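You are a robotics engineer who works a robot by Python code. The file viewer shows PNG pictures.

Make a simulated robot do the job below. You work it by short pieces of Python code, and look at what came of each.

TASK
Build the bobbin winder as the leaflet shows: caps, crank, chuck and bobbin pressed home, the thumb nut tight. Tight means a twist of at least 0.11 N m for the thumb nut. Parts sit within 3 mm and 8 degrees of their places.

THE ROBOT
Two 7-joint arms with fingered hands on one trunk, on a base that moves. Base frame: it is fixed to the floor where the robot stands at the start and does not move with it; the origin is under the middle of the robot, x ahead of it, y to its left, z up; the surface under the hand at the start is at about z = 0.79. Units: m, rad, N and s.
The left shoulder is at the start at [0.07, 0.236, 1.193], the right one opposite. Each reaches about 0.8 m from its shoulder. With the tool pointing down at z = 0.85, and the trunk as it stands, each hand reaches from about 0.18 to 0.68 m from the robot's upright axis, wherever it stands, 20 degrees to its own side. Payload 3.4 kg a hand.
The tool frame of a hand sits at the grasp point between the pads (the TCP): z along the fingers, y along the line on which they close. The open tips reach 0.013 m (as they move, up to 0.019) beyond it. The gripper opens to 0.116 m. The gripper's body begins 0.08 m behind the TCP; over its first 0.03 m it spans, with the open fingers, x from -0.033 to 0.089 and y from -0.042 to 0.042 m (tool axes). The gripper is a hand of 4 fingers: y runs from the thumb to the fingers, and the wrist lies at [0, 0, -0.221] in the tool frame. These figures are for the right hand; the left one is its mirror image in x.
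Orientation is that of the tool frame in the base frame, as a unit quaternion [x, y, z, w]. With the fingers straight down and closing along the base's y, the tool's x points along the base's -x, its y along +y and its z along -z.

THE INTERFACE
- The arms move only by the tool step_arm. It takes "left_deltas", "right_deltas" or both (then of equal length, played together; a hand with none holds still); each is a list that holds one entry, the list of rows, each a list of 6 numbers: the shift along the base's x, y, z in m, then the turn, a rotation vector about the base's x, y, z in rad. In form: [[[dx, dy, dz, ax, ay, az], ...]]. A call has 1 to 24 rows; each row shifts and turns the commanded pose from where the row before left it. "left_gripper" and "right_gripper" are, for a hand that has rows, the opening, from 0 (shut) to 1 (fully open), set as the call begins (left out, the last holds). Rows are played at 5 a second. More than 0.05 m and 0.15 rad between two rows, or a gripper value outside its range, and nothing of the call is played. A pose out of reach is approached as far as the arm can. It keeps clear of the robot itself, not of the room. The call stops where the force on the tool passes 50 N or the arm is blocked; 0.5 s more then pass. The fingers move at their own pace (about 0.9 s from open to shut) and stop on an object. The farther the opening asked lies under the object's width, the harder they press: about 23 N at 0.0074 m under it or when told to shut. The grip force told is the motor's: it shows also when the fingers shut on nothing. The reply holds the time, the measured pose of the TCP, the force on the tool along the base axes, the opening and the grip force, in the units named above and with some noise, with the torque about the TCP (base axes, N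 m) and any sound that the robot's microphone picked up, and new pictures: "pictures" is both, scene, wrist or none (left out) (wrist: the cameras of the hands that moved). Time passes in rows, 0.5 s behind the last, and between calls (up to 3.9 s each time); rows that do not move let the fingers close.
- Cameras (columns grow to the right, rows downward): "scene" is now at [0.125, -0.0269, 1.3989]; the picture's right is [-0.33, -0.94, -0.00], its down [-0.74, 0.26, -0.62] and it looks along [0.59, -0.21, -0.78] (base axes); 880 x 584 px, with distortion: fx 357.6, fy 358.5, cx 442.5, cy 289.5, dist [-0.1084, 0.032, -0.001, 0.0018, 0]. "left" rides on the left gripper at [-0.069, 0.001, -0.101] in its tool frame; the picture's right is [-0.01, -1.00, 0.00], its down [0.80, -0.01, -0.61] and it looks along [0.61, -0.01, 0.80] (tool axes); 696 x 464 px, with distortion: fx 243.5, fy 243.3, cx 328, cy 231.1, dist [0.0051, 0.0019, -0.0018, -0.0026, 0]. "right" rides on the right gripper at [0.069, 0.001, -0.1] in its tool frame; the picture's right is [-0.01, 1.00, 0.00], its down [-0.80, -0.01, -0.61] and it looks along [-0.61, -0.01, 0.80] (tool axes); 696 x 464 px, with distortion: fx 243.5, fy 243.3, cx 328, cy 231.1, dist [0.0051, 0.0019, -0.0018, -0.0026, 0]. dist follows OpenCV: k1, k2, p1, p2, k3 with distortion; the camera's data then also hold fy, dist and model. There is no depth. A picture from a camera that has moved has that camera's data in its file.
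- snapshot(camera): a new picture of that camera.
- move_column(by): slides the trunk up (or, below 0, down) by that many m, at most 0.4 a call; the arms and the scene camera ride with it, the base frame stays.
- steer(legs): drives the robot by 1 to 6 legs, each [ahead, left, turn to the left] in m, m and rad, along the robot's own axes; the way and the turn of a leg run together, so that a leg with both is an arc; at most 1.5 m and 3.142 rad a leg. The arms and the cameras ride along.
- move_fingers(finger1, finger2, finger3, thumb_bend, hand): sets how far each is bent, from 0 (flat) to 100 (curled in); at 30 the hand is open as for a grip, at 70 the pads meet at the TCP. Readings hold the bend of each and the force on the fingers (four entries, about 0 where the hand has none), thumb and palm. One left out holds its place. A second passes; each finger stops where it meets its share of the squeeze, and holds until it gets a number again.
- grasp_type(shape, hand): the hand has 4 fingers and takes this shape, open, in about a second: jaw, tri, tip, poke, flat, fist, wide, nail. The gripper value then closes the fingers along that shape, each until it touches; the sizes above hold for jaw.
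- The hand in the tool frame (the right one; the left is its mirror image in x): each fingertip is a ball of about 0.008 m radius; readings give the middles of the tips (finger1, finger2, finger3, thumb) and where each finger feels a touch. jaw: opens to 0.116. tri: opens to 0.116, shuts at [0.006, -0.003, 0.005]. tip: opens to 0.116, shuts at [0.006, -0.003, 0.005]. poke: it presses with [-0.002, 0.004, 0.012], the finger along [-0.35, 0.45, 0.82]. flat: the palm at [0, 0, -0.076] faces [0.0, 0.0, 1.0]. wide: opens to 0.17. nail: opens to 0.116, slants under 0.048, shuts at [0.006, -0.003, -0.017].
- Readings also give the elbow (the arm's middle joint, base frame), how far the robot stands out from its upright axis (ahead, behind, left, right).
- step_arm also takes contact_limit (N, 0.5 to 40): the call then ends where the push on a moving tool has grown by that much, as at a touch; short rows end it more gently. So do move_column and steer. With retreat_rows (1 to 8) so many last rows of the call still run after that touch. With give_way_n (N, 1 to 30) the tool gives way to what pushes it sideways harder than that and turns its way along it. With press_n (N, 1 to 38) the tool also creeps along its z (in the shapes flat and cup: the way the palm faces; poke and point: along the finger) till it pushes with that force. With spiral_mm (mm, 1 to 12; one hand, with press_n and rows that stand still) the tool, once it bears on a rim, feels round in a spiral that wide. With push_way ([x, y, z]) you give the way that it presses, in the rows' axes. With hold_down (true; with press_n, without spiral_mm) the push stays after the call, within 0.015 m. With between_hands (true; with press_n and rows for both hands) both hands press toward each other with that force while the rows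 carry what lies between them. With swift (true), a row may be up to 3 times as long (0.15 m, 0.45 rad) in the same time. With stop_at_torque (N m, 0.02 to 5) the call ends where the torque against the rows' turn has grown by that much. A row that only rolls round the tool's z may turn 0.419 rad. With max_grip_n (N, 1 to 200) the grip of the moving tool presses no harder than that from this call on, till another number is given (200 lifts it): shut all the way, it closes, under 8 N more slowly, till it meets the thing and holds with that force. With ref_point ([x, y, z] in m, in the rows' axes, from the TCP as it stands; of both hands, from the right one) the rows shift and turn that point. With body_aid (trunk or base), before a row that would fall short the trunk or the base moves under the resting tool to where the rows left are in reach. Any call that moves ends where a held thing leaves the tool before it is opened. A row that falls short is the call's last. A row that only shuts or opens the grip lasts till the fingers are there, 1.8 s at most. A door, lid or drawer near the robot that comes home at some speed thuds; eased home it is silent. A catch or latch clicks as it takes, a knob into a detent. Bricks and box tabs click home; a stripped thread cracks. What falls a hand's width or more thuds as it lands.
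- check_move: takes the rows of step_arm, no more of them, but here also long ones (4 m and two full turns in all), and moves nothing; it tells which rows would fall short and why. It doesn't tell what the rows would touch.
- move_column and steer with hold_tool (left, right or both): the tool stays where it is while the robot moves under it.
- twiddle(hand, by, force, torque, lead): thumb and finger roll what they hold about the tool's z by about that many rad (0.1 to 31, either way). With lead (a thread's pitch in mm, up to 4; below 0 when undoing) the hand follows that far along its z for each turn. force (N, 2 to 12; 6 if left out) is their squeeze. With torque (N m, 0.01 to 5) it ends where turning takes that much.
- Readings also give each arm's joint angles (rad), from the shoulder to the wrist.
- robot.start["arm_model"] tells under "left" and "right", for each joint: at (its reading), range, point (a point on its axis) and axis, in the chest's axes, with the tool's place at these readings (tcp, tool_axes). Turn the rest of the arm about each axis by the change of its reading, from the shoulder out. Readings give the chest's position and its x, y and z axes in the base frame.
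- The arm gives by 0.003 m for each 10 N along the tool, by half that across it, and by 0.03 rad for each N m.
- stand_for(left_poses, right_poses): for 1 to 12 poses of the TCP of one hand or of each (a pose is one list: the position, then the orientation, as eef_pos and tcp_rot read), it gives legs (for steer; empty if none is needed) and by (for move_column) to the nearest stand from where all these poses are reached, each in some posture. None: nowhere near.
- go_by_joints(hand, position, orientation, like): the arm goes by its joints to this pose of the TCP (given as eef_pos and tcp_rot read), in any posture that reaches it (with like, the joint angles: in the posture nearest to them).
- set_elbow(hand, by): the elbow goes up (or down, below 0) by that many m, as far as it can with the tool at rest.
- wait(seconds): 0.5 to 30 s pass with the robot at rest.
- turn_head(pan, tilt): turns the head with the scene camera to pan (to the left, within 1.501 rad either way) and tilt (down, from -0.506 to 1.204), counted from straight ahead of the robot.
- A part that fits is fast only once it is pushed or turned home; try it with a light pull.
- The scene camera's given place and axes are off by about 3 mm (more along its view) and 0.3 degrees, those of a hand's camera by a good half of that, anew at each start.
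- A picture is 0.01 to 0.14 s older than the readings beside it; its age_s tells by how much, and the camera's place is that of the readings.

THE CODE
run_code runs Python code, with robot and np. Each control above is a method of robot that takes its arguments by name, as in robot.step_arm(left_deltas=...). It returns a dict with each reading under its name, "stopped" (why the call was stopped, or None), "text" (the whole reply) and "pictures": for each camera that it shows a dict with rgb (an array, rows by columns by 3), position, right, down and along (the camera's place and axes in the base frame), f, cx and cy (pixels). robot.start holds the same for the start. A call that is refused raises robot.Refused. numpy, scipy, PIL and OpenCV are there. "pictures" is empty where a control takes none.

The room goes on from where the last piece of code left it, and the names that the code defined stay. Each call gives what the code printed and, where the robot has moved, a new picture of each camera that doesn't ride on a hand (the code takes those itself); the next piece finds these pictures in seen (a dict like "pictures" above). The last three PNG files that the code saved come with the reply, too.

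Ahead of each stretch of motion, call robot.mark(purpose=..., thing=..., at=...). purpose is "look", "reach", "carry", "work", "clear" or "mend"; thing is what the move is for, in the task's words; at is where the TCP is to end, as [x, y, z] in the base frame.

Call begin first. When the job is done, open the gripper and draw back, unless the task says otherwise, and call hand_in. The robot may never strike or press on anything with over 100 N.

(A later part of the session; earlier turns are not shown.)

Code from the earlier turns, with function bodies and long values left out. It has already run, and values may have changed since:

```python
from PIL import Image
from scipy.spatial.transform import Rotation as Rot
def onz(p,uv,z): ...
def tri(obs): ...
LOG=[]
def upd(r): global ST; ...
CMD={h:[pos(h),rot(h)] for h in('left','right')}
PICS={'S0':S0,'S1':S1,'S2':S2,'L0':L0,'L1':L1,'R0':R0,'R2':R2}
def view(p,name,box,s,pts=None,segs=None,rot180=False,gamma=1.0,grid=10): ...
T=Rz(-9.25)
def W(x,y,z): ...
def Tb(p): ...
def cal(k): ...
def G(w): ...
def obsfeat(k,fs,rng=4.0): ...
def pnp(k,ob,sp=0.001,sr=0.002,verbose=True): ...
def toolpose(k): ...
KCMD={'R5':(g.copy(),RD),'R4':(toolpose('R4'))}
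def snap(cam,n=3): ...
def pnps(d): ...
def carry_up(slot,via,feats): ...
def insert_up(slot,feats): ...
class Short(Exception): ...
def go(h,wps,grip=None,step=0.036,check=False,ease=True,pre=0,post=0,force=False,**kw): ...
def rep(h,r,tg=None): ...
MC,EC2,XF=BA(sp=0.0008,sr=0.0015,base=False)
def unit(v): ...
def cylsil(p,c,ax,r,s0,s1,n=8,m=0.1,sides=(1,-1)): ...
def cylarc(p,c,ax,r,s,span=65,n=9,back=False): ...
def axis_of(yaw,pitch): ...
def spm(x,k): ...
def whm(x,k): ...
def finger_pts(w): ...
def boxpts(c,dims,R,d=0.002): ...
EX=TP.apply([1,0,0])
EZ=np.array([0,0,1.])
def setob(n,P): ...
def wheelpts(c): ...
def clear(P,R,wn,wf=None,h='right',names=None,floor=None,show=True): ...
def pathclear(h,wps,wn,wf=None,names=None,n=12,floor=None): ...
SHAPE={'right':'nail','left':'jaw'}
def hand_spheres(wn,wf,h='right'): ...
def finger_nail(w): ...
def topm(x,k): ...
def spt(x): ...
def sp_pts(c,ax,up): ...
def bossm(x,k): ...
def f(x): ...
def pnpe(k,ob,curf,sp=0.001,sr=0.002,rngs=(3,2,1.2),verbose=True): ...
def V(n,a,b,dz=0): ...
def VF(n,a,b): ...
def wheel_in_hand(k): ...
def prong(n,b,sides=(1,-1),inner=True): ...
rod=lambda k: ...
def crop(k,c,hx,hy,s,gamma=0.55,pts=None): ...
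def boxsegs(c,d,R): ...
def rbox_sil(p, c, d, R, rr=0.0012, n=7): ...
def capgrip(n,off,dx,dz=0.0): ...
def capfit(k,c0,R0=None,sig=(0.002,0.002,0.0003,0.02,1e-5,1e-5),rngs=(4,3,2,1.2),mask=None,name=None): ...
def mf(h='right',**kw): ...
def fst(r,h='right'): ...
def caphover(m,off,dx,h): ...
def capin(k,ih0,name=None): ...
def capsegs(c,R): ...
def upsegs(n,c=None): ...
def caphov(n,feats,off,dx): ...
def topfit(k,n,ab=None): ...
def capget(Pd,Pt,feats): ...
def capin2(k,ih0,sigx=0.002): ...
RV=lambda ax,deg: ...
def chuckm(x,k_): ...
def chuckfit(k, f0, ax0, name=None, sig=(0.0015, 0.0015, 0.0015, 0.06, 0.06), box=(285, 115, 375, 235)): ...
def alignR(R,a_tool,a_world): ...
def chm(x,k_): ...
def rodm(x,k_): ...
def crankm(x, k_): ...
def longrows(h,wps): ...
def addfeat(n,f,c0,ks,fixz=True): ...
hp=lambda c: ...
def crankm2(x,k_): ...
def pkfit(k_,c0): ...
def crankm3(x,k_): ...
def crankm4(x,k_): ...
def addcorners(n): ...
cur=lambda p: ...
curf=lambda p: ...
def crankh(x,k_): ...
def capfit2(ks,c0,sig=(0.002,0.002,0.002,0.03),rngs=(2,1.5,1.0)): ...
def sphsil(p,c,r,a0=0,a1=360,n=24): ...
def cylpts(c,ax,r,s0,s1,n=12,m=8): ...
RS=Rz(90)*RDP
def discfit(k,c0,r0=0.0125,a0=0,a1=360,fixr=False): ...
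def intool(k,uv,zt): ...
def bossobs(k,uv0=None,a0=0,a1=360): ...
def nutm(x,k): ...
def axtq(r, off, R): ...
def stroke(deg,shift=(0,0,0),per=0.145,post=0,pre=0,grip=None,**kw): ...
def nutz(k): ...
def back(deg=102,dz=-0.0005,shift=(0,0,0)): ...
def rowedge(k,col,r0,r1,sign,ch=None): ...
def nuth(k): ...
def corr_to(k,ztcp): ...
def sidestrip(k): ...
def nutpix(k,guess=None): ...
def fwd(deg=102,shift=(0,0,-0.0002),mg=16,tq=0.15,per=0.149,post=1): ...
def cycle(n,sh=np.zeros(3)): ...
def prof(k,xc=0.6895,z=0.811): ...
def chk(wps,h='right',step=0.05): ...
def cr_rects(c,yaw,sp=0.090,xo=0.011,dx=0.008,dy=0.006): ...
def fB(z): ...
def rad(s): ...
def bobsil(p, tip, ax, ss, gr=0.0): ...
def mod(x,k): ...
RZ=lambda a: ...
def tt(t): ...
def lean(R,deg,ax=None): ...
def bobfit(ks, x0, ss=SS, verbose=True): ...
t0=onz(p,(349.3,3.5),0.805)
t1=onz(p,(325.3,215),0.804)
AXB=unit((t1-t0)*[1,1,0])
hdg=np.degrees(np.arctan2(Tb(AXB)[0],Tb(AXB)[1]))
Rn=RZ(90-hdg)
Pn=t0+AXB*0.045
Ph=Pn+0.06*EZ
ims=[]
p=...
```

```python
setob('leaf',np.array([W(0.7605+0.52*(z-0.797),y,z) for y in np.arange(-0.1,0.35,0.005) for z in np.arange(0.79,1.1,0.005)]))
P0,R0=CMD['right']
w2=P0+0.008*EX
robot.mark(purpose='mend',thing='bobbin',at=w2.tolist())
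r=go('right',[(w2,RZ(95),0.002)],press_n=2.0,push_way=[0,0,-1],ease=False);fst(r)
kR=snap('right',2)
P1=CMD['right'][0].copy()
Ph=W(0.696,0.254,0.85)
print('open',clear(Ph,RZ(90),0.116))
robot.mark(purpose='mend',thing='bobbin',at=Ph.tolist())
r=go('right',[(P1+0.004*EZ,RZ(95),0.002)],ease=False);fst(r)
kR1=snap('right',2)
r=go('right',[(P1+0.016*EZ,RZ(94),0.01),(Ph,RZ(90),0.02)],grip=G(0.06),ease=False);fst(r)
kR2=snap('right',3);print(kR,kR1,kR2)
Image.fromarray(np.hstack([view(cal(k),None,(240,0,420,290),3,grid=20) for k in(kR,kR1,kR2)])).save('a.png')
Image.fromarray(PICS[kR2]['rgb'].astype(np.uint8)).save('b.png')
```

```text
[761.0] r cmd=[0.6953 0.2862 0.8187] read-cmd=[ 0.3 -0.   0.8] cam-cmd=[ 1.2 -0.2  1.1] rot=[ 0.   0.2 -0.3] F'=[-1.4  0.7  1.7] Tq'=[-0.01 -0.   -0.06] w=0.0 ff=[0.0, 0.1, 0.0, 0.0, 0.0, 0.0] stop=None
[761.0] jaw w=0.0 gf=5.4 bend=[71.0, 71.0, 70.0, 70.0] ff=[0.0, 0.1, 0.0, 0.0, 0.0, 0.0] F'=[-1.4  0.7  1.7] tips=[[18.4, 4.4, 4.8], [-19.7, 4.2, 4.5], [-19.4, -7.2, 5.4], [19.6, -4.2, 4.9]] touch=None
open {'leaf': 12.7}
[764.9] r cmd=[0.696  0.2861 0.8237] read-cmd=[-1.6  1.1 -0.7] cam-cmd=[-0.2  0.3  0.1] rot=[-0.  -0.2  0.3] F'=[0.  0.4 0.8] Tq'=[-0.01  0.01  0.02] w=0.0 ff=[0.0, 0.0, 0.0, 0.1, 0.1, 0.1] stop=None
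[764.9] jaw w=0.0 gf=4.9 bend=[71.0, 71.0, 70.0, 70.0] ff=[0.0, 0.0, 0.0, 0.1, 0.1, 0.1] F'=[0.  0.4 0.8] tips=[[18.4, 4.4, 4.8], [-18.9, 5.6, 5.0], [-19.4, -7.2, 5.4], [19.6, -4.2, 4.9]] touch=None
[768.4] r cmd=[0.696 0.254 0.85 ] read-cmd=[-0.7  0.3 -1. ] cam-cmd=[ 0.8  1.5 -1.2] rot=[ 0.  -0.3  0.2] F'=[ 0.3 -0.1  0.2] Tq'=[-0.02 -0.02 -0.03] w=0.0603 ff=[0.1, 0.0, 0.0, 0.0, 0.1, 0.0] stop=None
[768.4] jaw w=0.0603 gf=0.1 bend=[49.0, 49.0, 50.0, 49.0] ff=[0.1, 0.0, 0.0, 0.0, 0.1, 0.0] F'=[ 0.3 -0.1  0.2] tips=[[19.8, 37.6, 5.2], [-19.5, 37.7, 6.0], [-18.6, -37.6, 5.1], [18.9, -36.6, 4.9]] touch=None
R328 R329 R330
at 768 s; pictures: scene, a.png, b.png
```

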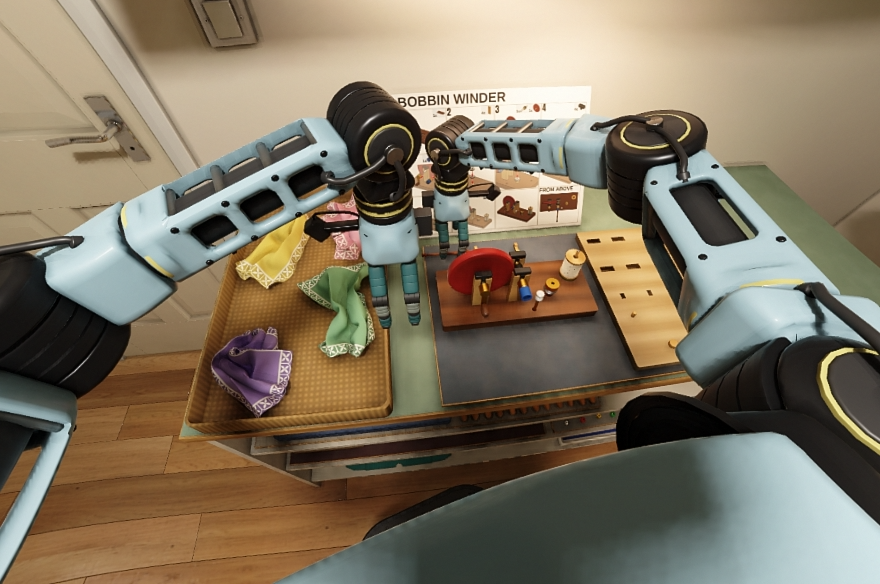

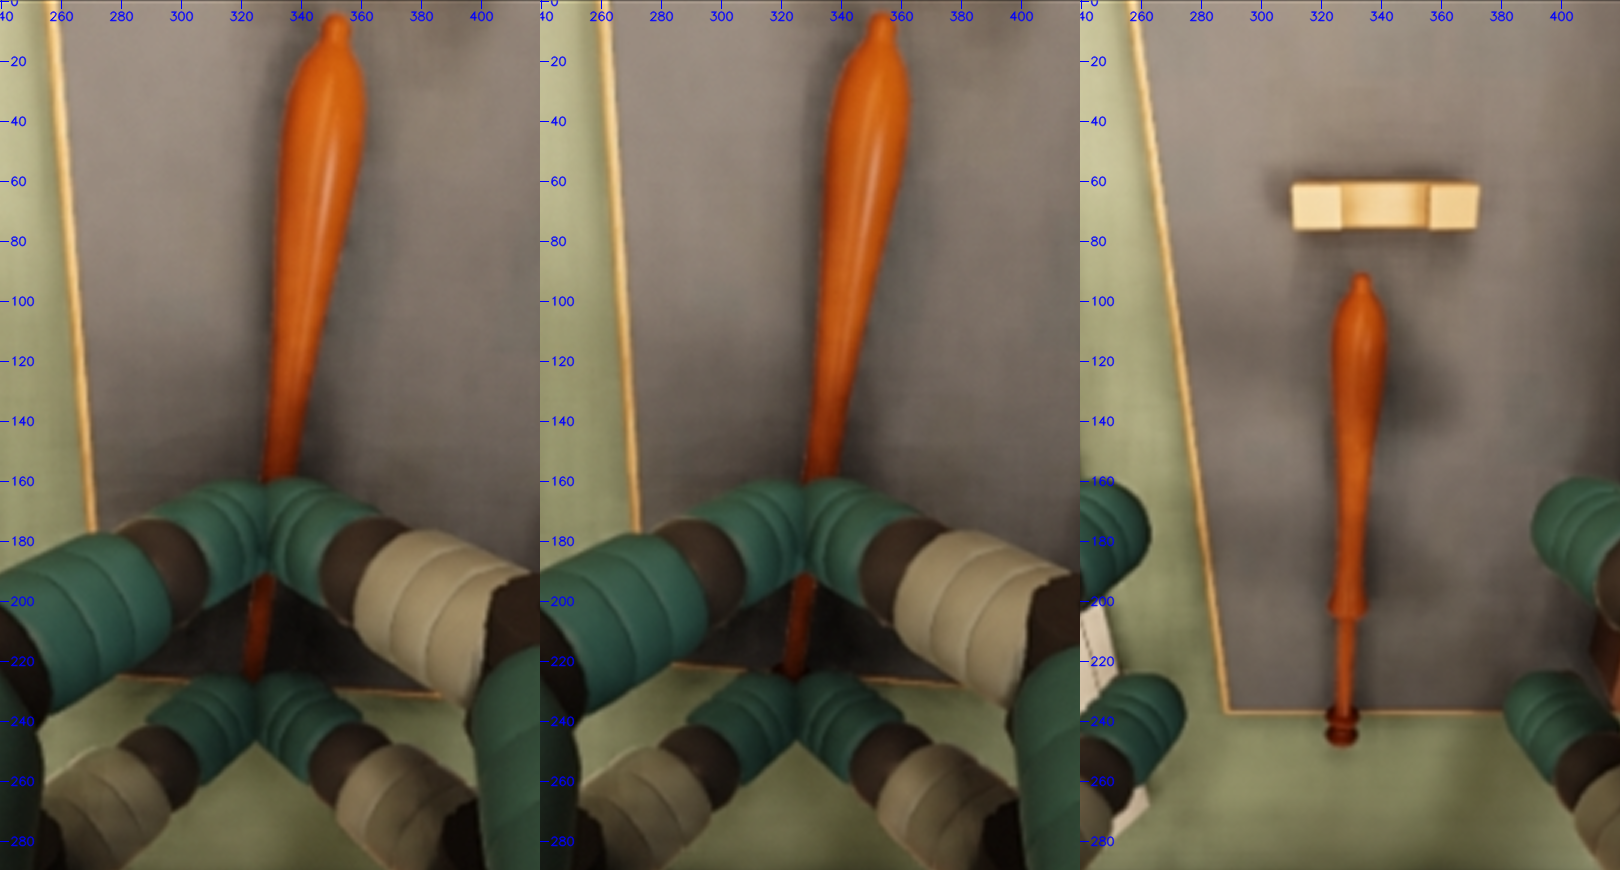

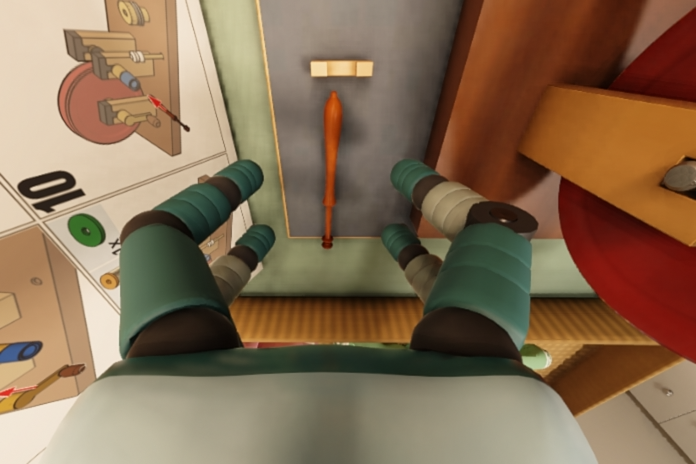

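```python
k='R330';o=obsfeat(k,['cr2','cr3'],rng=4);pnp(k,o,sp=0.002);p=cal(k)
pts={n:onz(p,uv,z) for n,uv,z in(('tip',(333.3,90.5),0.805),('collar',(328.7,202.5),0.8044),('disc',(327,238.5),0.804))}
for n,v in pts.items(): print(n,Tb(v).round(4))
t_=Tb(pts['tip']);c_=Tb(pts['collar'])
x,md=bobfit([k],[t_[0],t_[1],0.805,np.arctan2(c_[0]-t_[0],c_[1]-t_[1]),-0.009]);print(x,np.degrees(x[3]))
AXB=T.apply([np.sin(x[3]),np.cos(x[3]),-0.009]);TIP=W(x[0],c_[1]-0.0673,0.8051);print(Tb(TIP))
off=toolpose(k)[0]-KCMD[k][0];print(Tb(off))
Rn=RZ(90-np.degrees(x[3]));Pn=TIP+AXB*0.045;Pn[2]=0.7999+0.009-0.0172
robot.mark(purpose='mend',thing='bobbin',at=Pn.tolist())
r=upd(robot.grasp_type(shape='nail',hand='right'));SHAPE['right']='nail';print(clear(Pn,Rn,0.019))
r=go('right',[(Pn-off+0.03*EZ,Rn,0.012),(Pn-off+0.012*EZ,Rn,0.009),(Pn-off+0.005*EZ,Rn,0.004)],grip=G(0.019),pre=2,post=1,contact_limit=4);fst(r)
kR=snap('right',4);print(kR)
Image.fromarray(PICS[kR]['rgb'].astype(np.uint8)).save('b.png')
view(cal(kR),'a.png',(240,60,420,320),4,pts=[TIP+AXB*s for s in(0,0.026,0.067,0.101,0.107)]+[XF['cr2'],XF['cr3']])
```

```text
R330 pnp shift T-frame mm [-0.82 -0.65  0.3 ] deg [-0.01  0.01 -0.  ] {'cr2': [0.0, 0.0], 'cr3': [-0.0, -0.0]}
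tip [0.693  0.2059 0.805 ]
collar [0.6954 0.2738 0.8044]
disc [0.6966 0.3065 0.804 ]
med res px 0.19 n 46 sd 
[ 0.6927  0.2058  0.805   0.0387 -0.009 ] 2.220170614227283
[0.6927 0.2065 0.8051]
[ 0.      0.0009 -0.0009]
{'plate': 2.7, 'leaf': 13.9}
[774.0] r cmd=[0.6945 0.2506 0.7976] read-cmd=[-0.7  1.2 -0.7] cam-cmd=[ 1.1 -0.4 -0.2] rot=[0.1 0.1 0.5] F'=[-0.1  0.2 -0.2] Tq'=[-0.01 -0.    0.03] w=0.019 ff=[0.1, 0.0, 0.1, 0.0, 0.0, 0.0] stop=None
[774.0] nail w=0.019 gf=0.0 bend=[69.0, 68.0, 69.0, 48.0] ff=[0.1, 0.0, 0.1, 0.0, 0.0, 0.0] F'=[-0.1  0.2 -0.2] tips=[[19.2, 17.9, -16.9], [-18.5, 18.3, -16.6], [-19.0, -18.3, -16.9], [19.6, -18.5, -16.7]] touch=None
R331
at 774 s; pictures: scene, b.png, a.png
```

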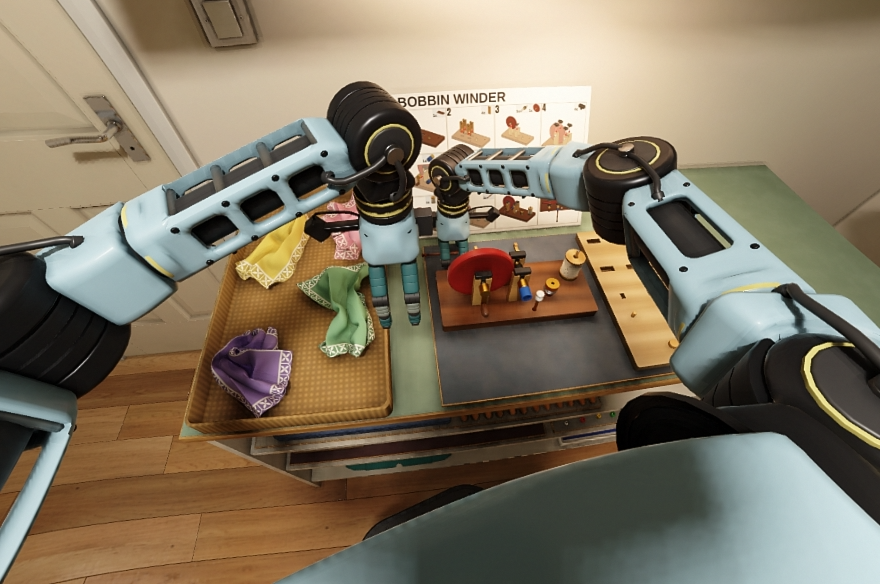

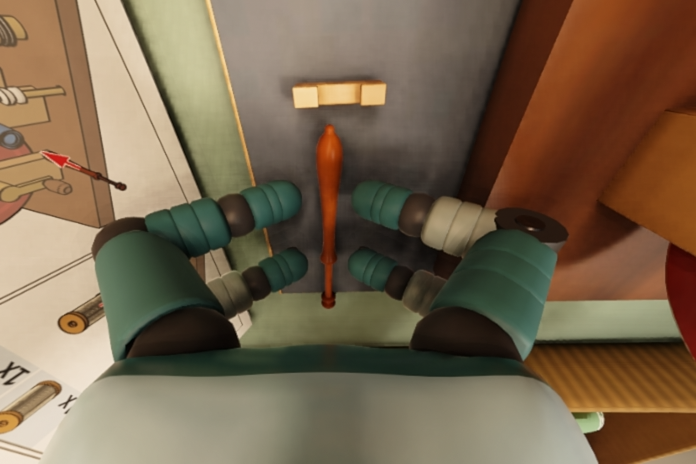

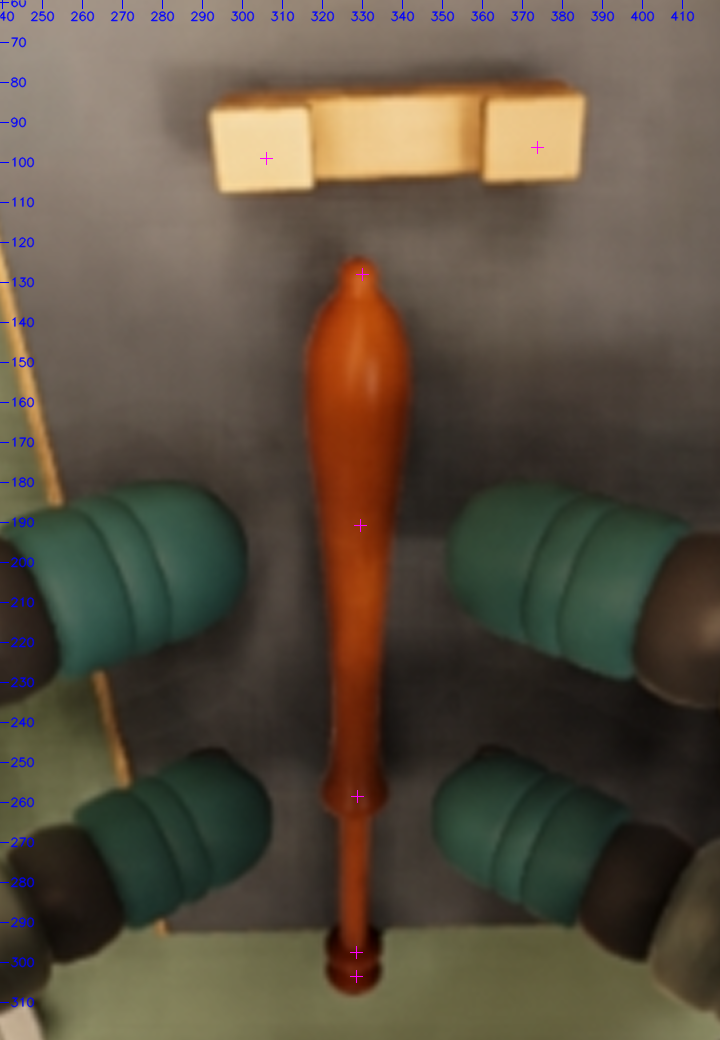

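```python
k='R331';o=obsfeat(k,['cr2','cr3'],rng=4);pnp(k,o,sp=0.002);p=cal(k)
x,md=bobfit([k],[Tb(TIP)[0],Tb(TIP)[1],0.805,0.0387,-0.009]);print(x)
c_=onz(p,(328.2,258),0.8044);print('collar',Tb(c_))
AXB=T.apply([np.sin(x[3]),np.cos(x[3]),-0.009]);TIP=W(x[0],Tb(c_)[1]-0.0673,0.8051)
P,Rr=toolpose(k);q=[Rr.inv().apply(TIP+AXB*s-P) for s in(0.024,0.062)];print(np.round(q,4)*1000)
dyaw=np.arctan2(q[0][1]-q[1][1],0.038);m=(q[0]+q[1])/2;print(np.degrees(dyaw))
P0,R0=CMD['right'];R1=R0*Rot.from_rotvec([0,0,dyaw]);P1=P0+R0.apply([m[0],m[1],0])
r=go('right',[(P1-0.002*EZ,R1,0.002)],ease=False)
r=go('right',[],pre=6,press_n=3);fst(r)
k1=snap('right',2)
r=go('right',[],pre=7,grip=0,max_grip_n=5,press_n=3);fst(r)
k2=snap('right',3);print(k1,k2)
Image.fromarray(np.hstack([view(cal(k),None,(250,70,410,330),4,grid=20,gamma=0.8) for k in(k1,k2)])).save('a.png')
```

```text
R331 pnp shift T-frame mm [-0.29  0.49  0.49] deg [ 0.  0. -0.] {'cr2': [0.0, 0.0], 'cr3': [-0.0, -0.0]}
med res px 0.19 n 46 sd 
[ 0.6928  0.2065  0.805   0.0401 -0.009 ]
collar [0.6955 0.274  0.8044]
[[ 20.1   1.   -7.1]
 [-17.9   0.5  -6.7]]
0.7776598661836965
[774.7] r cmd=[0.6936 0.2496 0.7956] read-cmd=[-1.4 -0.1 -1.6] cam-cmd=[ 0.2 -0.2 -1. ] rot=[ 0.2 -0.2  0.5] F'=[-0.1 -0.2  0. ] Tq'=[ 0.01  0.01 -0.01] w=0.019 ff=[0.0, 0.0, 0.0, 0.0, 0.1, 0.0] stop=None
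[776.1] r cmd=[0.6936 0.2496 0.7956] read-cmd=[-0.4  1.6 -4.7] cam-cmd=[ 0.4  0.2 -4.9] rot=[ 0.2 -0.3  0.3] F'=[-0.4 -0.5  4.4] Tq'=[0.   0.   0.01] w=0.0192 ff=[0.7, 1.6, 0.8, 0.0, 1.2, 0.1] stop=None
[776.1] nail w=0.0192 gf=0.1 bend=[69.0, 69.0, 69.0, 48.0] ff=[0.7, 1.6, 0.8, 0.0, 1.2, 0.1] F'=[-0.4 -0.5  4.4] tips=[[19.2, 17.9, -16.9], [-18.5, 18.3, -16.6], [-18.5, -16.7, -17.2], [19.6, -18.5, -16.7]] touch=[[0.0201, 0.015, -0.0084], [-0.0176, 0.0155, -0.0082], [-0.0166, -0.0148, -0.0079], [0.0231, -0.0155, -0.0083]]
[777.7] r cmd=[0.6936 0.2505 0.7908] read-cmd=[-1.1  0.1 -0.8] cam-cmd=[ 1.2  0.3 -0.2] rot=[0.  0.2 0.1] F'=[-1.   0.8  1.7] Tq'=[-0.02  0.01  0.  ] w=0.0041 ff=[4.2, 2.4, 2.3, 0.1, 4.2, 0.0] stop=None
[777.7] nail w=0.0041 gf=5.2 bend=[74.0, 75.0, 75.0, 50.0] ff=[4.2, 2.4, 2.3, 0.1, 4.2, 0.0] F'=[-1.   0.8  1.7] tips=[[19.0, 10.2, -18.1], [-18.8, 9.3, -18.2], [-19.2, -9.0, -17.9], [19.5, -9.9, -17.9]] touch=[[0.0188, 0.0048, -0.0159], [-0.0199, 0.0044, -0.016], [-0.0211, -0.0032, -0.0141], [0.0192, -0.0038, -0.0153]]
R332 R333
at 778 s; pictures: scene, a.png
```

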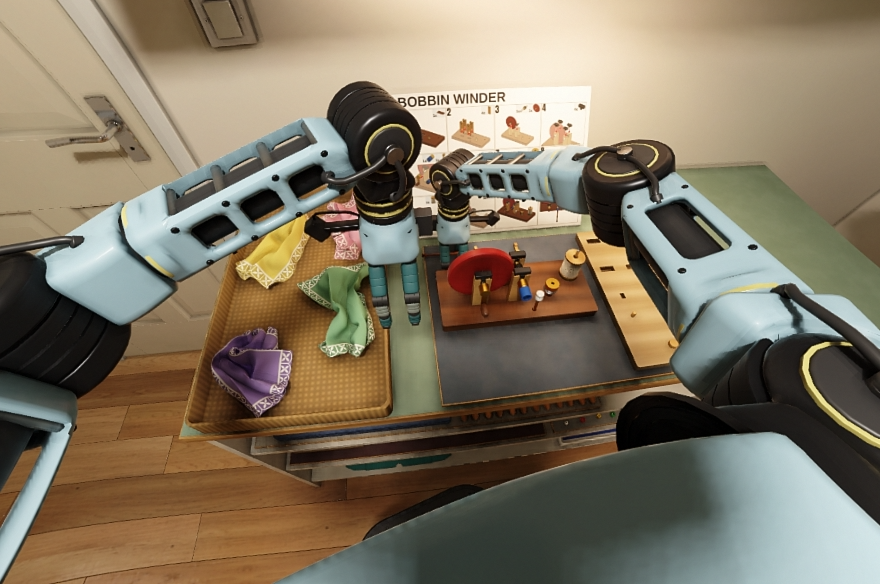

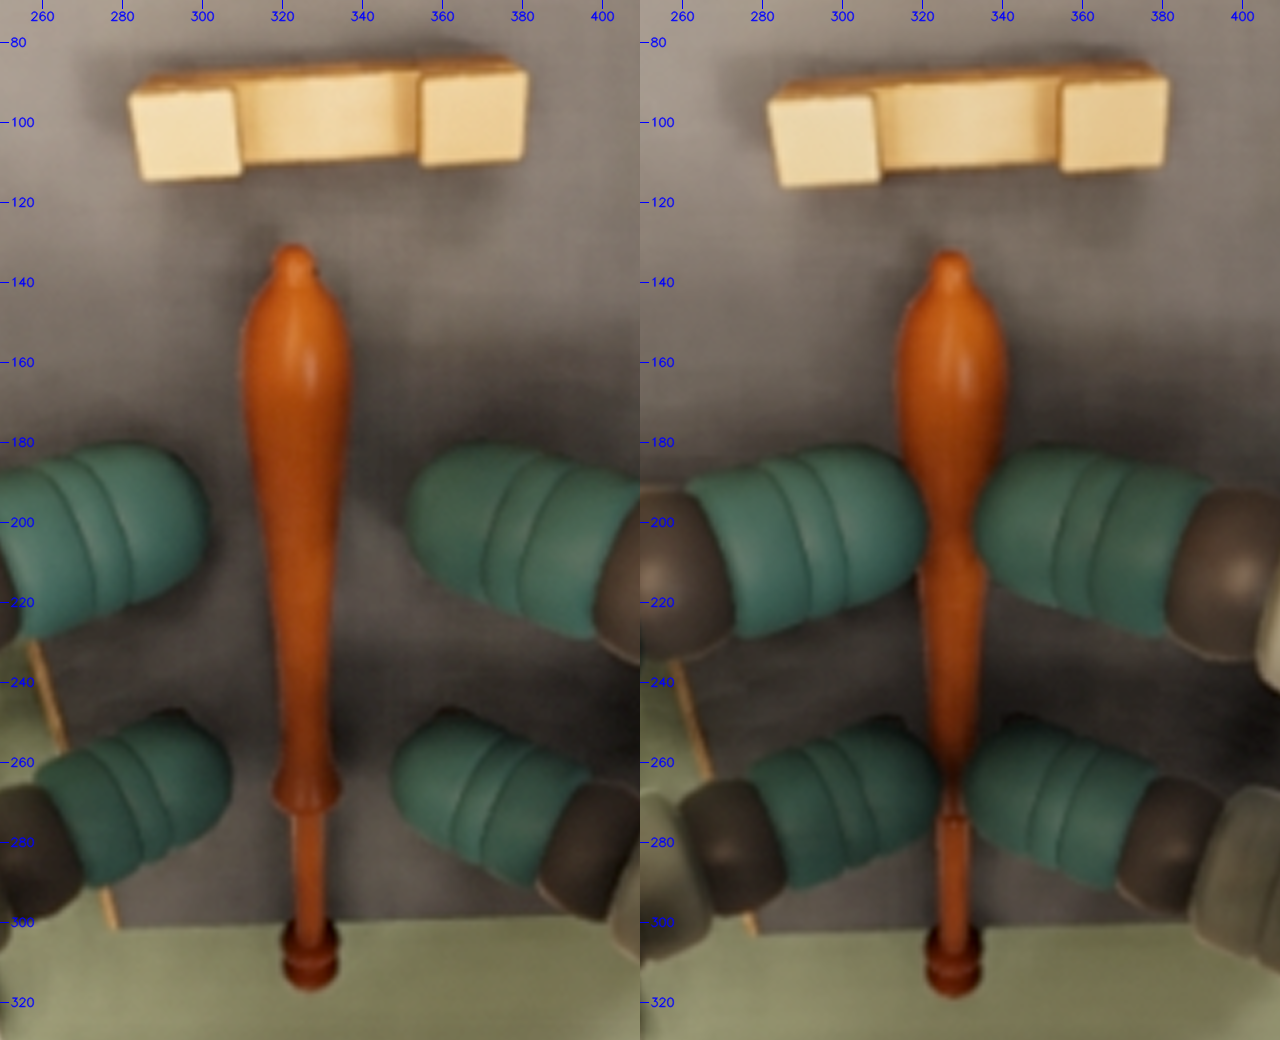

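```python
P0,R0=CMD['right']
robot.mark(purpose='mend',thing='bobbin',at=(P0+0.012*EZ).tolist())
r=go('right',[(P0+0.012*EZ,R0,0.006)],ease=False);fst(r)
ks_=[snap('right',2)]
for i in range(2):
    if r['right_gripper_width']<0.001: break
    r=upd(robot.wait(seconds=2.0));fst(r);ks_.append(snap('right',2))
print(ks_)
Image.fromarray(np.hstack([view(cal(k),None,(270,100,390,330),4.5,grid=20,gamma=0.8) for k in ks_])).save('a.png')
```

```text
[778.9] r cmd=[0.6937 0.2507 0.8023] read-cmd=[-0.9  0.8 -0.2] cam-cmd=[ 0.9  0.7 -1.3] rot=[0.1 0.1 0.1] F'=[ 0.7 -0.3  0.6] Tq'=[-0.01  0.03  0.01] w=0.0041 ff=[3.4, 1.1, 1.2, 0.0, 3.5, 0.0] stop=None
[778.9] nail w=0.0041 gf=4.2 bend=[74.0, 75.0, 75.0, 50.0] ff=[3.4, 1.1, 1.2, 0.0, 3.5, 0.0] F'=[ 0.7 -0.3  0.6] tips=[[19.0, 10.2, -18.1], [-19.2, 7.7, -19.0], [-19.3, -7.4, -19.5], [19.5, -9.9, -17.9]] touch=[[0.0195, 0.004, -0.0149], [-0.0211, 0.0043, -0.0134], [-0.0216, -0.0035, -0.0135], [0.0193, -0.004, -0.0157]]
[780.9] nail w=0.0 gf=5.1 bend=[76.0, 76.0, 76.0, 55.0] ff=[0.0, 0.0, 0.0, 0.0, 0.0, 0.1] F'=[0.6 0.6 0. ] tips=[[19.3, 6.7, -17.7], [-19.3, 5.7, -16.2], [-19.2, -6.0, -17.0], [18.8, -6.7, -17.6]] touch=None
['R334', 'R335']
at 781 s; pictures: scene, a.png
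```

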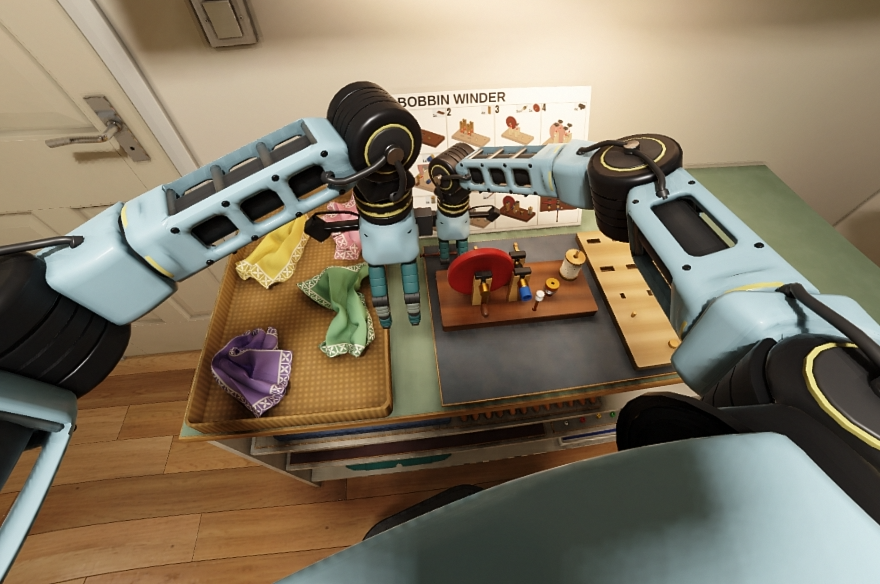

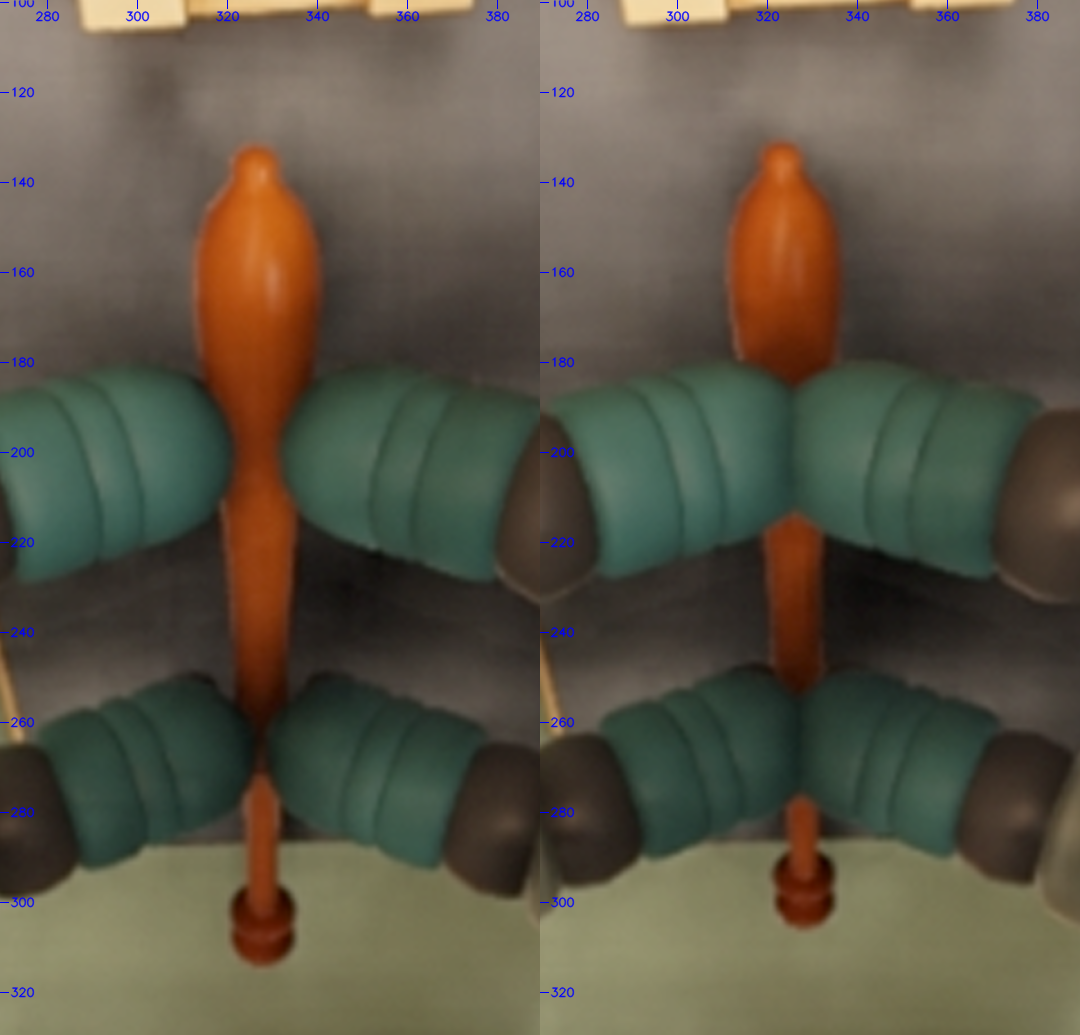

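```python
k='R335';o=obsfeat(k,['cr2','cr3'],rng=4);pnp(k,o,sp=0.002);p=cal(k)
t0=onz(p,(323.3,131),0.805);d0=onz(p,(328.1,294),0.804);print(Tb(t0).round(4),Tb(d0).round(4))
P,Rr=toolpose(k);print(Tb(P).round(4),Tb(P-KCMD[k][0]).round(4),np.degrees(Tb((Rr*RS.inv()).as_rotvec())).round(2),Tb(CMD['right'][0]))
for kk in('R332','R333'):
    o=obsfeat(kk,['cr2','cr3'],rng=4);pnp(kk,o,sp=0.002);print(Tb(toolpose(kk)[0]).round(4))
print(Tb(XF['cr2']),Tb(XF['cr3']))
for i,r in enumerate(LOG):
    h='right'
    if h+'_gripper_force' in r and r[h+'_gripper_force']>2 and 620<r['clock']<690:
        print(i,r['clock'],r[h+'_shape'],Tb(r[h+'_eef_pos']).round(3),r[h+'_gripper_width'],r[h+'_gripper_force'],[round(f) for f in r[h+'_finger forces']],tt(r.get(h+'_touch')),tt(r[h+'_fingertips'])[0],(r['stopped'] or '')[30:60],r.get('heard',''))
view(cal('R331'),'a.png',(280,70,400,120),10)
```

```text
R335 pnp shift T-frame mm [-0.98 -0.55  0.76] deg [-0.    0.01 -0.  ] {'cr2': [0.0, 0.0], 'cr3': [-0.0, -0.0]}
[0.6929 0.2095 0.805 ] [0.696  0.3108 0.804 ]
[0.6937 0.2511 0.8019] [-0.      0.0004 -0.0004] [ 0.29 -0.07 -2.63] [0.6937 0.2507 0.8023]
R332 pnp shift T-frame mm [-0.12  0.35  0.87] deg [ 0.    0.   -0.01] {'cr2': [0.0, 0.0], 'cr3': [-0.0, -0.0]}
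[0.6939 0.2502 0.7916]
R333 pnp shift T-frame mm [-1.09 -0.86  0.15] deg [-0.    0.01 -0.  ] {'cr2': [0.0, 0.0], 'cr3': [-0.0, -0.0]}
[0.6938 0.2499 0.7908]
[0.6783 0.1959 0.8104] [0.7003 0.196  0.8104]
227 625.4 tip [0.539 0.068 0.855] 0.0162 16.3 [0, 15, 14, 0, 0, 0] [None, [-19, 11, 4], [-18, -12, 4], None] [19, 4, 1]  
229 636.6 tip [0.557 0.06  0.854] 0.0154 13.8 [0, 13, 13, 0, 0, 0] [None, [-19, 10, 4], [-18, -11, 6], None] [19, 3, 0]  the torque grew by the amount 
230 643.5 tip [0.551 0.06  0.854] 0.0153 20.9 [0, 21, 21, 0, 0, 0] [None, [-19, 12, 5], [-18, -12, 5], None] [19, 3, -1]  
235 655.5 tip [ 0.479 -0.275  0.866] 0.0001 9.1 [0, 8, 8, 0, 0, 0] [None, [-20, 7, 4], [-20, -7, 6], None] [20, 6, 4]  
236 657.0 tip [ 0.482 -0.275  0.902] 0.0001 9.4 [0, 9, 8, 0, 0, 0] [None, [-20, 7, 4], [-20, -7, 4], None] [20, 6, 4]  
237 661.3 tip [0.514 0.097 0.889] 0.0001 9.2 [0, 8, 9, 0, 0, 0] [None, [-20, 6, 4], [-19, -7, 4], None] [20, 6, 4]  
238 664.4 tip [0.517 0.095 0.871] 0.0001 9.2 [0, 9, 10, 0, 0, 0] [None, [-20, 7, 4], [-19, -8, 5], None] [20, 6, 4] : the force on the tool change 
243 673.1 tip [ 0.48  -0.176  0.883] 0.0015 8.1 [8, 0, 0, 0, 7, 0] [[18, 5, 6], None, None, [18, -2, 4]] [20, 9, 5]  
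244 674.7 tip [ 0.481 -0.176  0.913] 0.0 3.3 [4, 0, 0, 0, 4, 0] [[18, 3, 5], None, None, [18, -2, 5]] [20, 9, 5]  
245 677.7 tip [0.597 0.045 0.905] 0.0007 3.1 [4, 0, 0, 0, 4, 0] [[18, 5, 6], None, None, [19, -2, 5]] [19, 9, 4]  
246 680.5 tip [0.596 0.043 0.887] 0.0008 4.2 [4, 0, 0, 0, 4, 0] [[17, 3, 5], None, None, [17, -3, 5]] [19, 10, 4] : the force on the tool change
at 781 s; pictures: a.png
```

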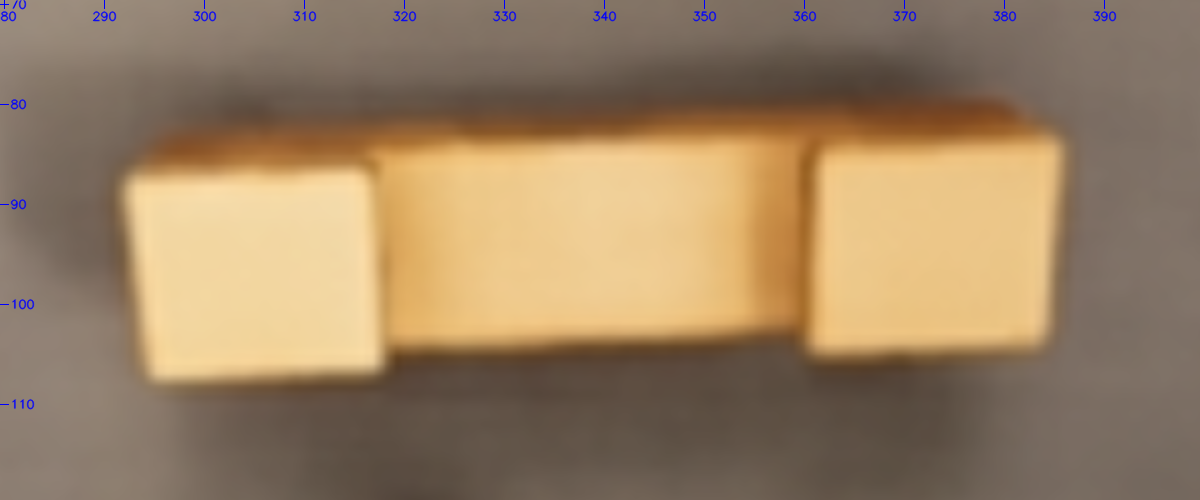

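```python
hd_=1.75;AXB=T.apply([np.sin(np.radians(hd_)),np.cos(np.radians(hd_)),0]);TIP=W(0.6929,0.2095,0.805)
off=T.apply([0,0.0004,-0.0004]);Rn=RZ(90-hd_+0.3)
Pn=TIP+AXB*0.0405;Pn[2]=0.7945
robot.mark(purpose='mend',thing='bobbin',at=Pn.tolist())
r=go('right',[(Pn-off,Rn,0.004)],grip=G(0.018),pre=1,ease=False,max_grip_n=4)
r=go('right',[],pre=5,press_n=3);fst(r)
k1=snap('right',2);o=obsfeat(k1,['cr2','cr3'],rng=4);pnp(k1,o,sp=0.002)
p=cal(k1);x,md=bobfit([k1],[0.6929,0.2095,0.805,0.03,-0.009]);P,Rr=toolpose(k1)
ax_=T.apply([np.sin(x[3]),np.cos(x[3]),-0.009]);q=[Rr.inv().apply(W(*x[:3])+ax_*s-P) for s in(0.0215,0.0595)];print(x,np.round(q,4)*1000,Tb(P))
view(p,'a.png',(250,70,410,330),4,grid=20,gamma=0.8,pts=[W(*x[:3])+ax_*s for s in(0,0.0673,0.101)])
```

```text
[782.6] r cmd=[0.6941 0.2496 0.7949] read-cmd=[ 0.8  1.2 -2.1] cam-cmd=[ 1.6 -0.1 -1.4] rot=[-0.2  0.1 -0.1] F'=[ 0.5  0.7 -0.4] Tq'=[ 0.01 -0.01  0.01] w=0.0178 ff=[0.1, 0.0, 0.0, 0.1, 0.1, 0.1] stop=None
[783.8] r cmd=[0.6941 0.2496 0.7949] read-cmd=[-0.8 -1.1 -4.9] cam-cmd=[ 0.4 -0.8 -4.1] rot=[-0.2 -0.1 -0.1] F'=[-0.2  0.6  3.3] Tq'=[-0.02  0.03  0.  ] w=0.0182 ff=[1.4, 0.9, 0.6, 0.1, 0.9, 0.0] stop=None
[783.8] nail w=0.0182 gf=0.0 bend=[69.0, 69.0, 69.0, 48.0] ff=[1.4, 0.9, 0.6, 0.1, 0.9, 0.0] F'=[-0.2  0.6  3.3] tips=[[18.8, 17.1, -17.7], [-19.3, 17.3, -18.4], [-19.4, -16.6, -17.9], [18.6, -17.0, -17.5]] touch=[[0.0169, 0.015, -0.0083], [-0.0196, 0.015, -0.0087], [-0.0212, -0.0144, -0.0094], [0.0182, -0.0136, -0.0074]]
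R336 pnp shift T-frame mm [-0.06  0.74  0.49] deg [ 0.  0. -0.] {'cr2': [0.0, 0.0], 'cr3': [-0.0, -0.0]}
med res px 0.2 n 46 sd 
[ 0.6931  0.2095  0.805   0.0286 -0.009 ] [[ 18.5   0.4 -13.5]
 [-19.5   0.2 -13.3]] [0.6945 0.2495 0.7913]
at 784 s; pictures: scene, a.png
```

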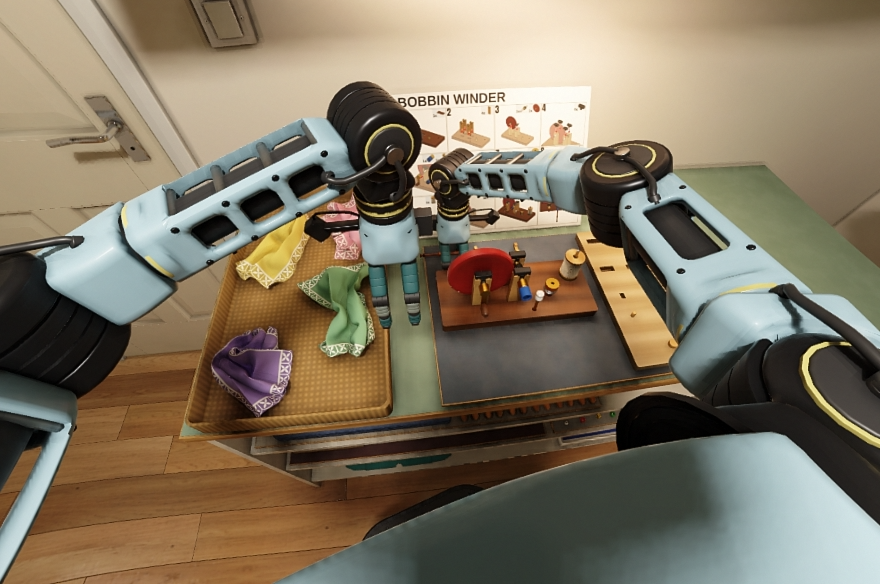

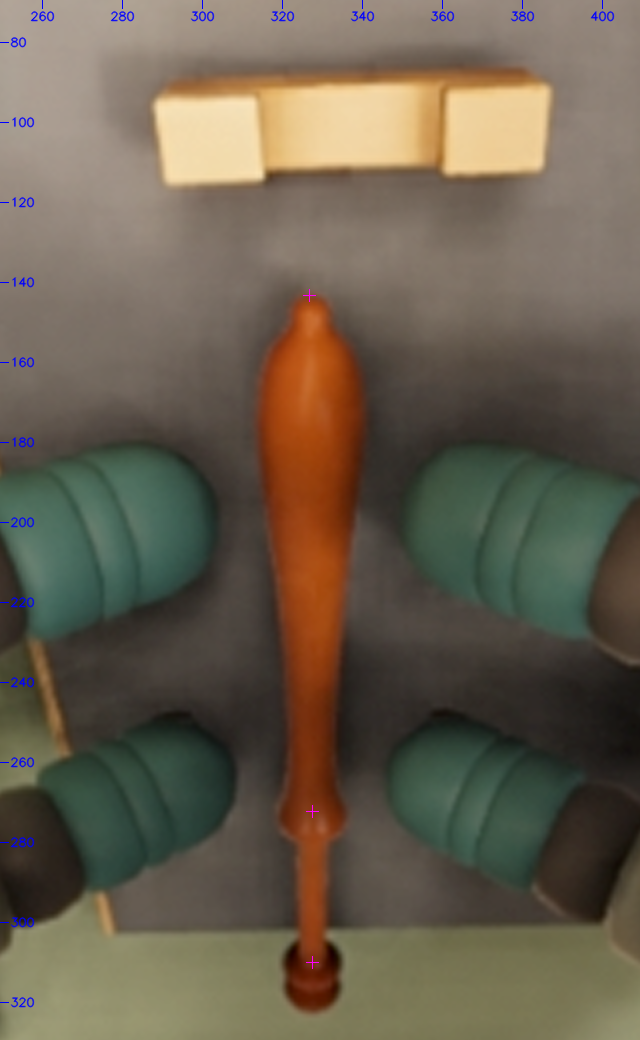

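```python
r=go('right',[],pre=6,grip=0,max_grip_n=4,press_n=3);fst(r)
ff=r['right_finger forces']
P0,R0=CMD['right'];B0=P0+R0.apply([0.0285,0,-0.0135])
def hopw(d,ph,st):
    Q=Rot.from_rotvec(-np.radians(ph)*EX);return (B0+T.apply(d)+Q.apply(P0-B0),Q*R0,st)
wps=[hopw([0,-0.002,0.0048],1,0.006),hopw([-0.002,-0.009,0.0092],3,0.01),hopw([-0.0035,-0.022,0.0095],3.8,0.008),hopw([-0.0035,-0.022,0.0066],4.0,0.004)]
if min(ff[0],ff[4])>1.5:
    robot.mark(purpose='mend',thing='bobbin',at=wps[-1][0].tolist())
    r=go('right',wps,ease=False);fst(r)
k1=snap('right',3);print(k1)
view(cal(k1),'a.png',(250,70,410,340),4,grid=20,gamma=0.8)
```

```text
[785.3] r cmd=[0.694  0.2486 0.7904] read-cmd=[-0.6 -0.1 -0.4] cam-cmd=[0.6 0.1 0.4] rot=[-0.  0. -0.] F'=[0.2 0.  3.2] Tq'=[-0.01 -0.01  0.03] w=0.0029 ff=[3.7, 2.9, 2.6, 0.0, 4.7, 0.0] stop=None
[785.3] nail w=0.0029 gf=4.2 bend=[73.0, 75.0, 75.0, 50.0] ff=[3.7, 2.9, 2.6, 0.0, 4.7, 0.0] F'=[0.2 0.  3.2] tips=[[18.7, 11.2, -17.0], [-19.2, 9.1, -18.4], [-19.5, -7.7, -18.1], [18.9, -9.3, -18.0]] touch=[[0.0194, 0.0046, -0.0152], [-0.0178, 0.0036, -0.0151], [-0.0196, -0.0029, -0.015], [0.0187, -0.0035, -0.015]]
[786.5] r cmd=[0.6905 0.2256 0.795 ] read-cmd=[ 2.6 13.7  2.7] cam-cmd=[ 2.5 14.3  3. ] rot=[ 1.2  0.1 -0.1] F'=[-0.6  0.2 -0.2] Tq'=[0.02 0.01 0.  ] w=0.0 ff=[0.0, 0.0, 0.1, 0.1, 0.0, 0.0] stop=stopped in row 4 (right hand): the held thing left the tool; the comma
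[786.5] nail w=0.0 gf=4.4 bend=[76.0, 76.0, 76.0, 53.0] ff=[0.0, 0.0, 0.1, 0.1, 0.0, 0.0] F'=[-0.6  0.2 -0.2] tips=[[19.1, 6.2, -18.7], [-18.8, 6.1, -19.6], [-18.3, -5.4, -18.9], [18.5, -7.2, -18.6]] touch=None
R337
at 787 s; pictures: scene, a.png
```

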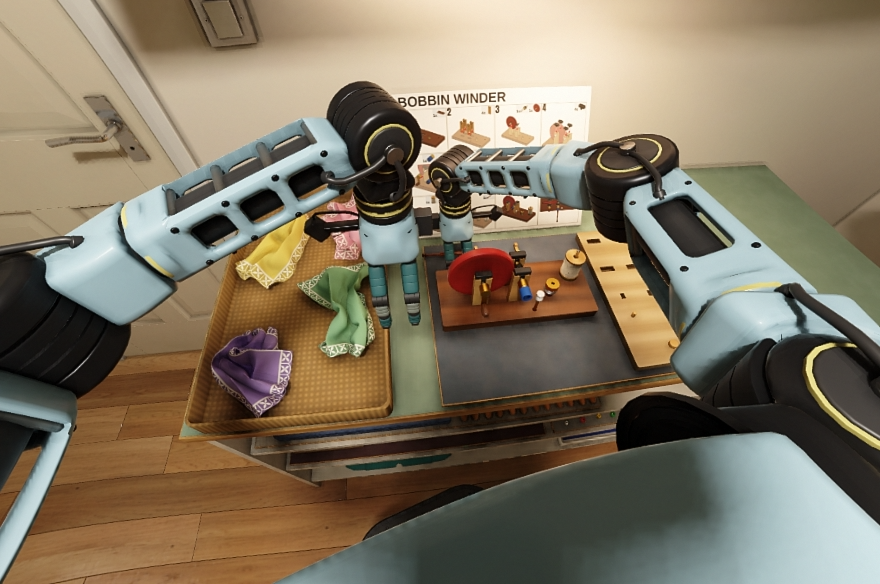

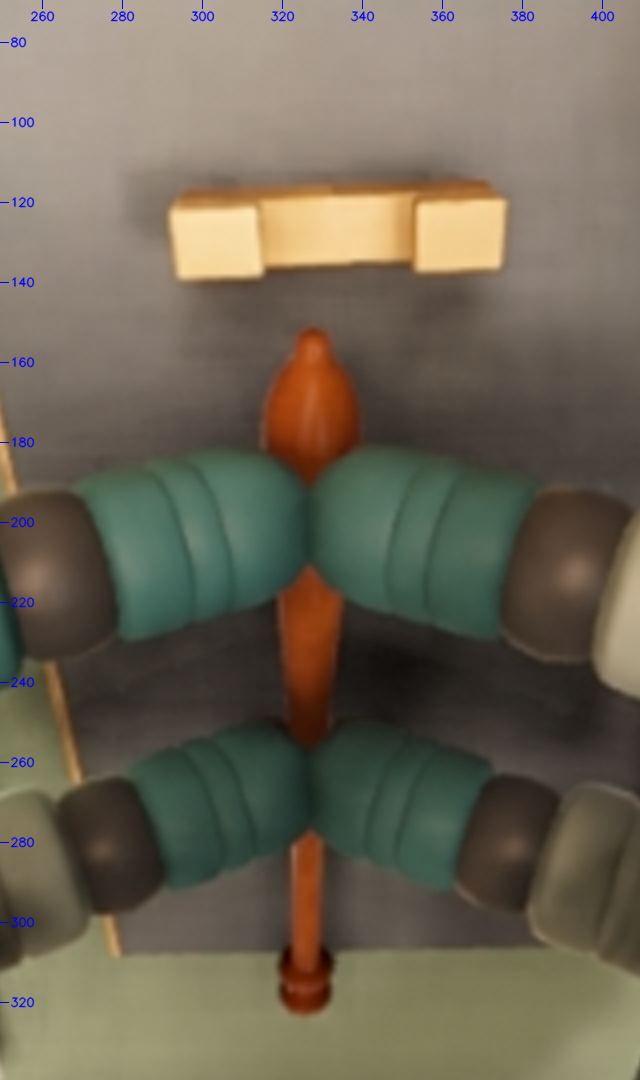

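```python
k='R337';o=obsfeat(k,['cr2','cr3'],rng=4);pnp(k,o,sp=0.002);p=cal(k)
t0=onz(p,(327.3,151.3),0.805);d0=onz(p,(325.7,310.5),0.804);print(Tb(t0).round(4),Tb(d0).round(4),np.linalg.norm(t0-d0))
P,Rr=toolpose(k);print(Tb(P).round(4),Tb(P-KCMD[k][0]).round(4),np.degrees(Tb((Rr*RS.inv()).as_rotvec())).round(2),Tb(CMD['right'][0]))
print('edge',Tb(onz(p,(300,307.5),0.7995)),Tb(onz(p,(360,306.3),0.7995)))
kL=snap('left',4);kS=snap('scene',4);print(kL,kS)
view(cal(kL),'a.png',(230,120,560,240),4,grid=20)
view(cal('R326'),'b.png',(100,0,260,200),5,grid=20)
view(cal(kS),'c.png',(400,225,500,415),5,grid=20)
```

```text
R337 pnp shift T-frame mm [ 0.38 -0.8   0.13] deg [-0. -0. -0.] {'cr2': [0.0, 0.0], 'cr3': [-0.0, -0.0]}
[0.692  0.2052 0.805 ] [0.6962 0.3062 0.804 ] 0.1010532611814237
[0.6933 0.2391 0.7982] [ 0.0003 -0.0005  0.0003] [-3.02 -0.07 -1.49] [0.693  0.2396 0.7979]
edge [0.7133 0.3085 0.7995] [0.6737 0.3083 0.7995]
L338 S339
at 787 s; pictures: a.png, b.png, c.png
```

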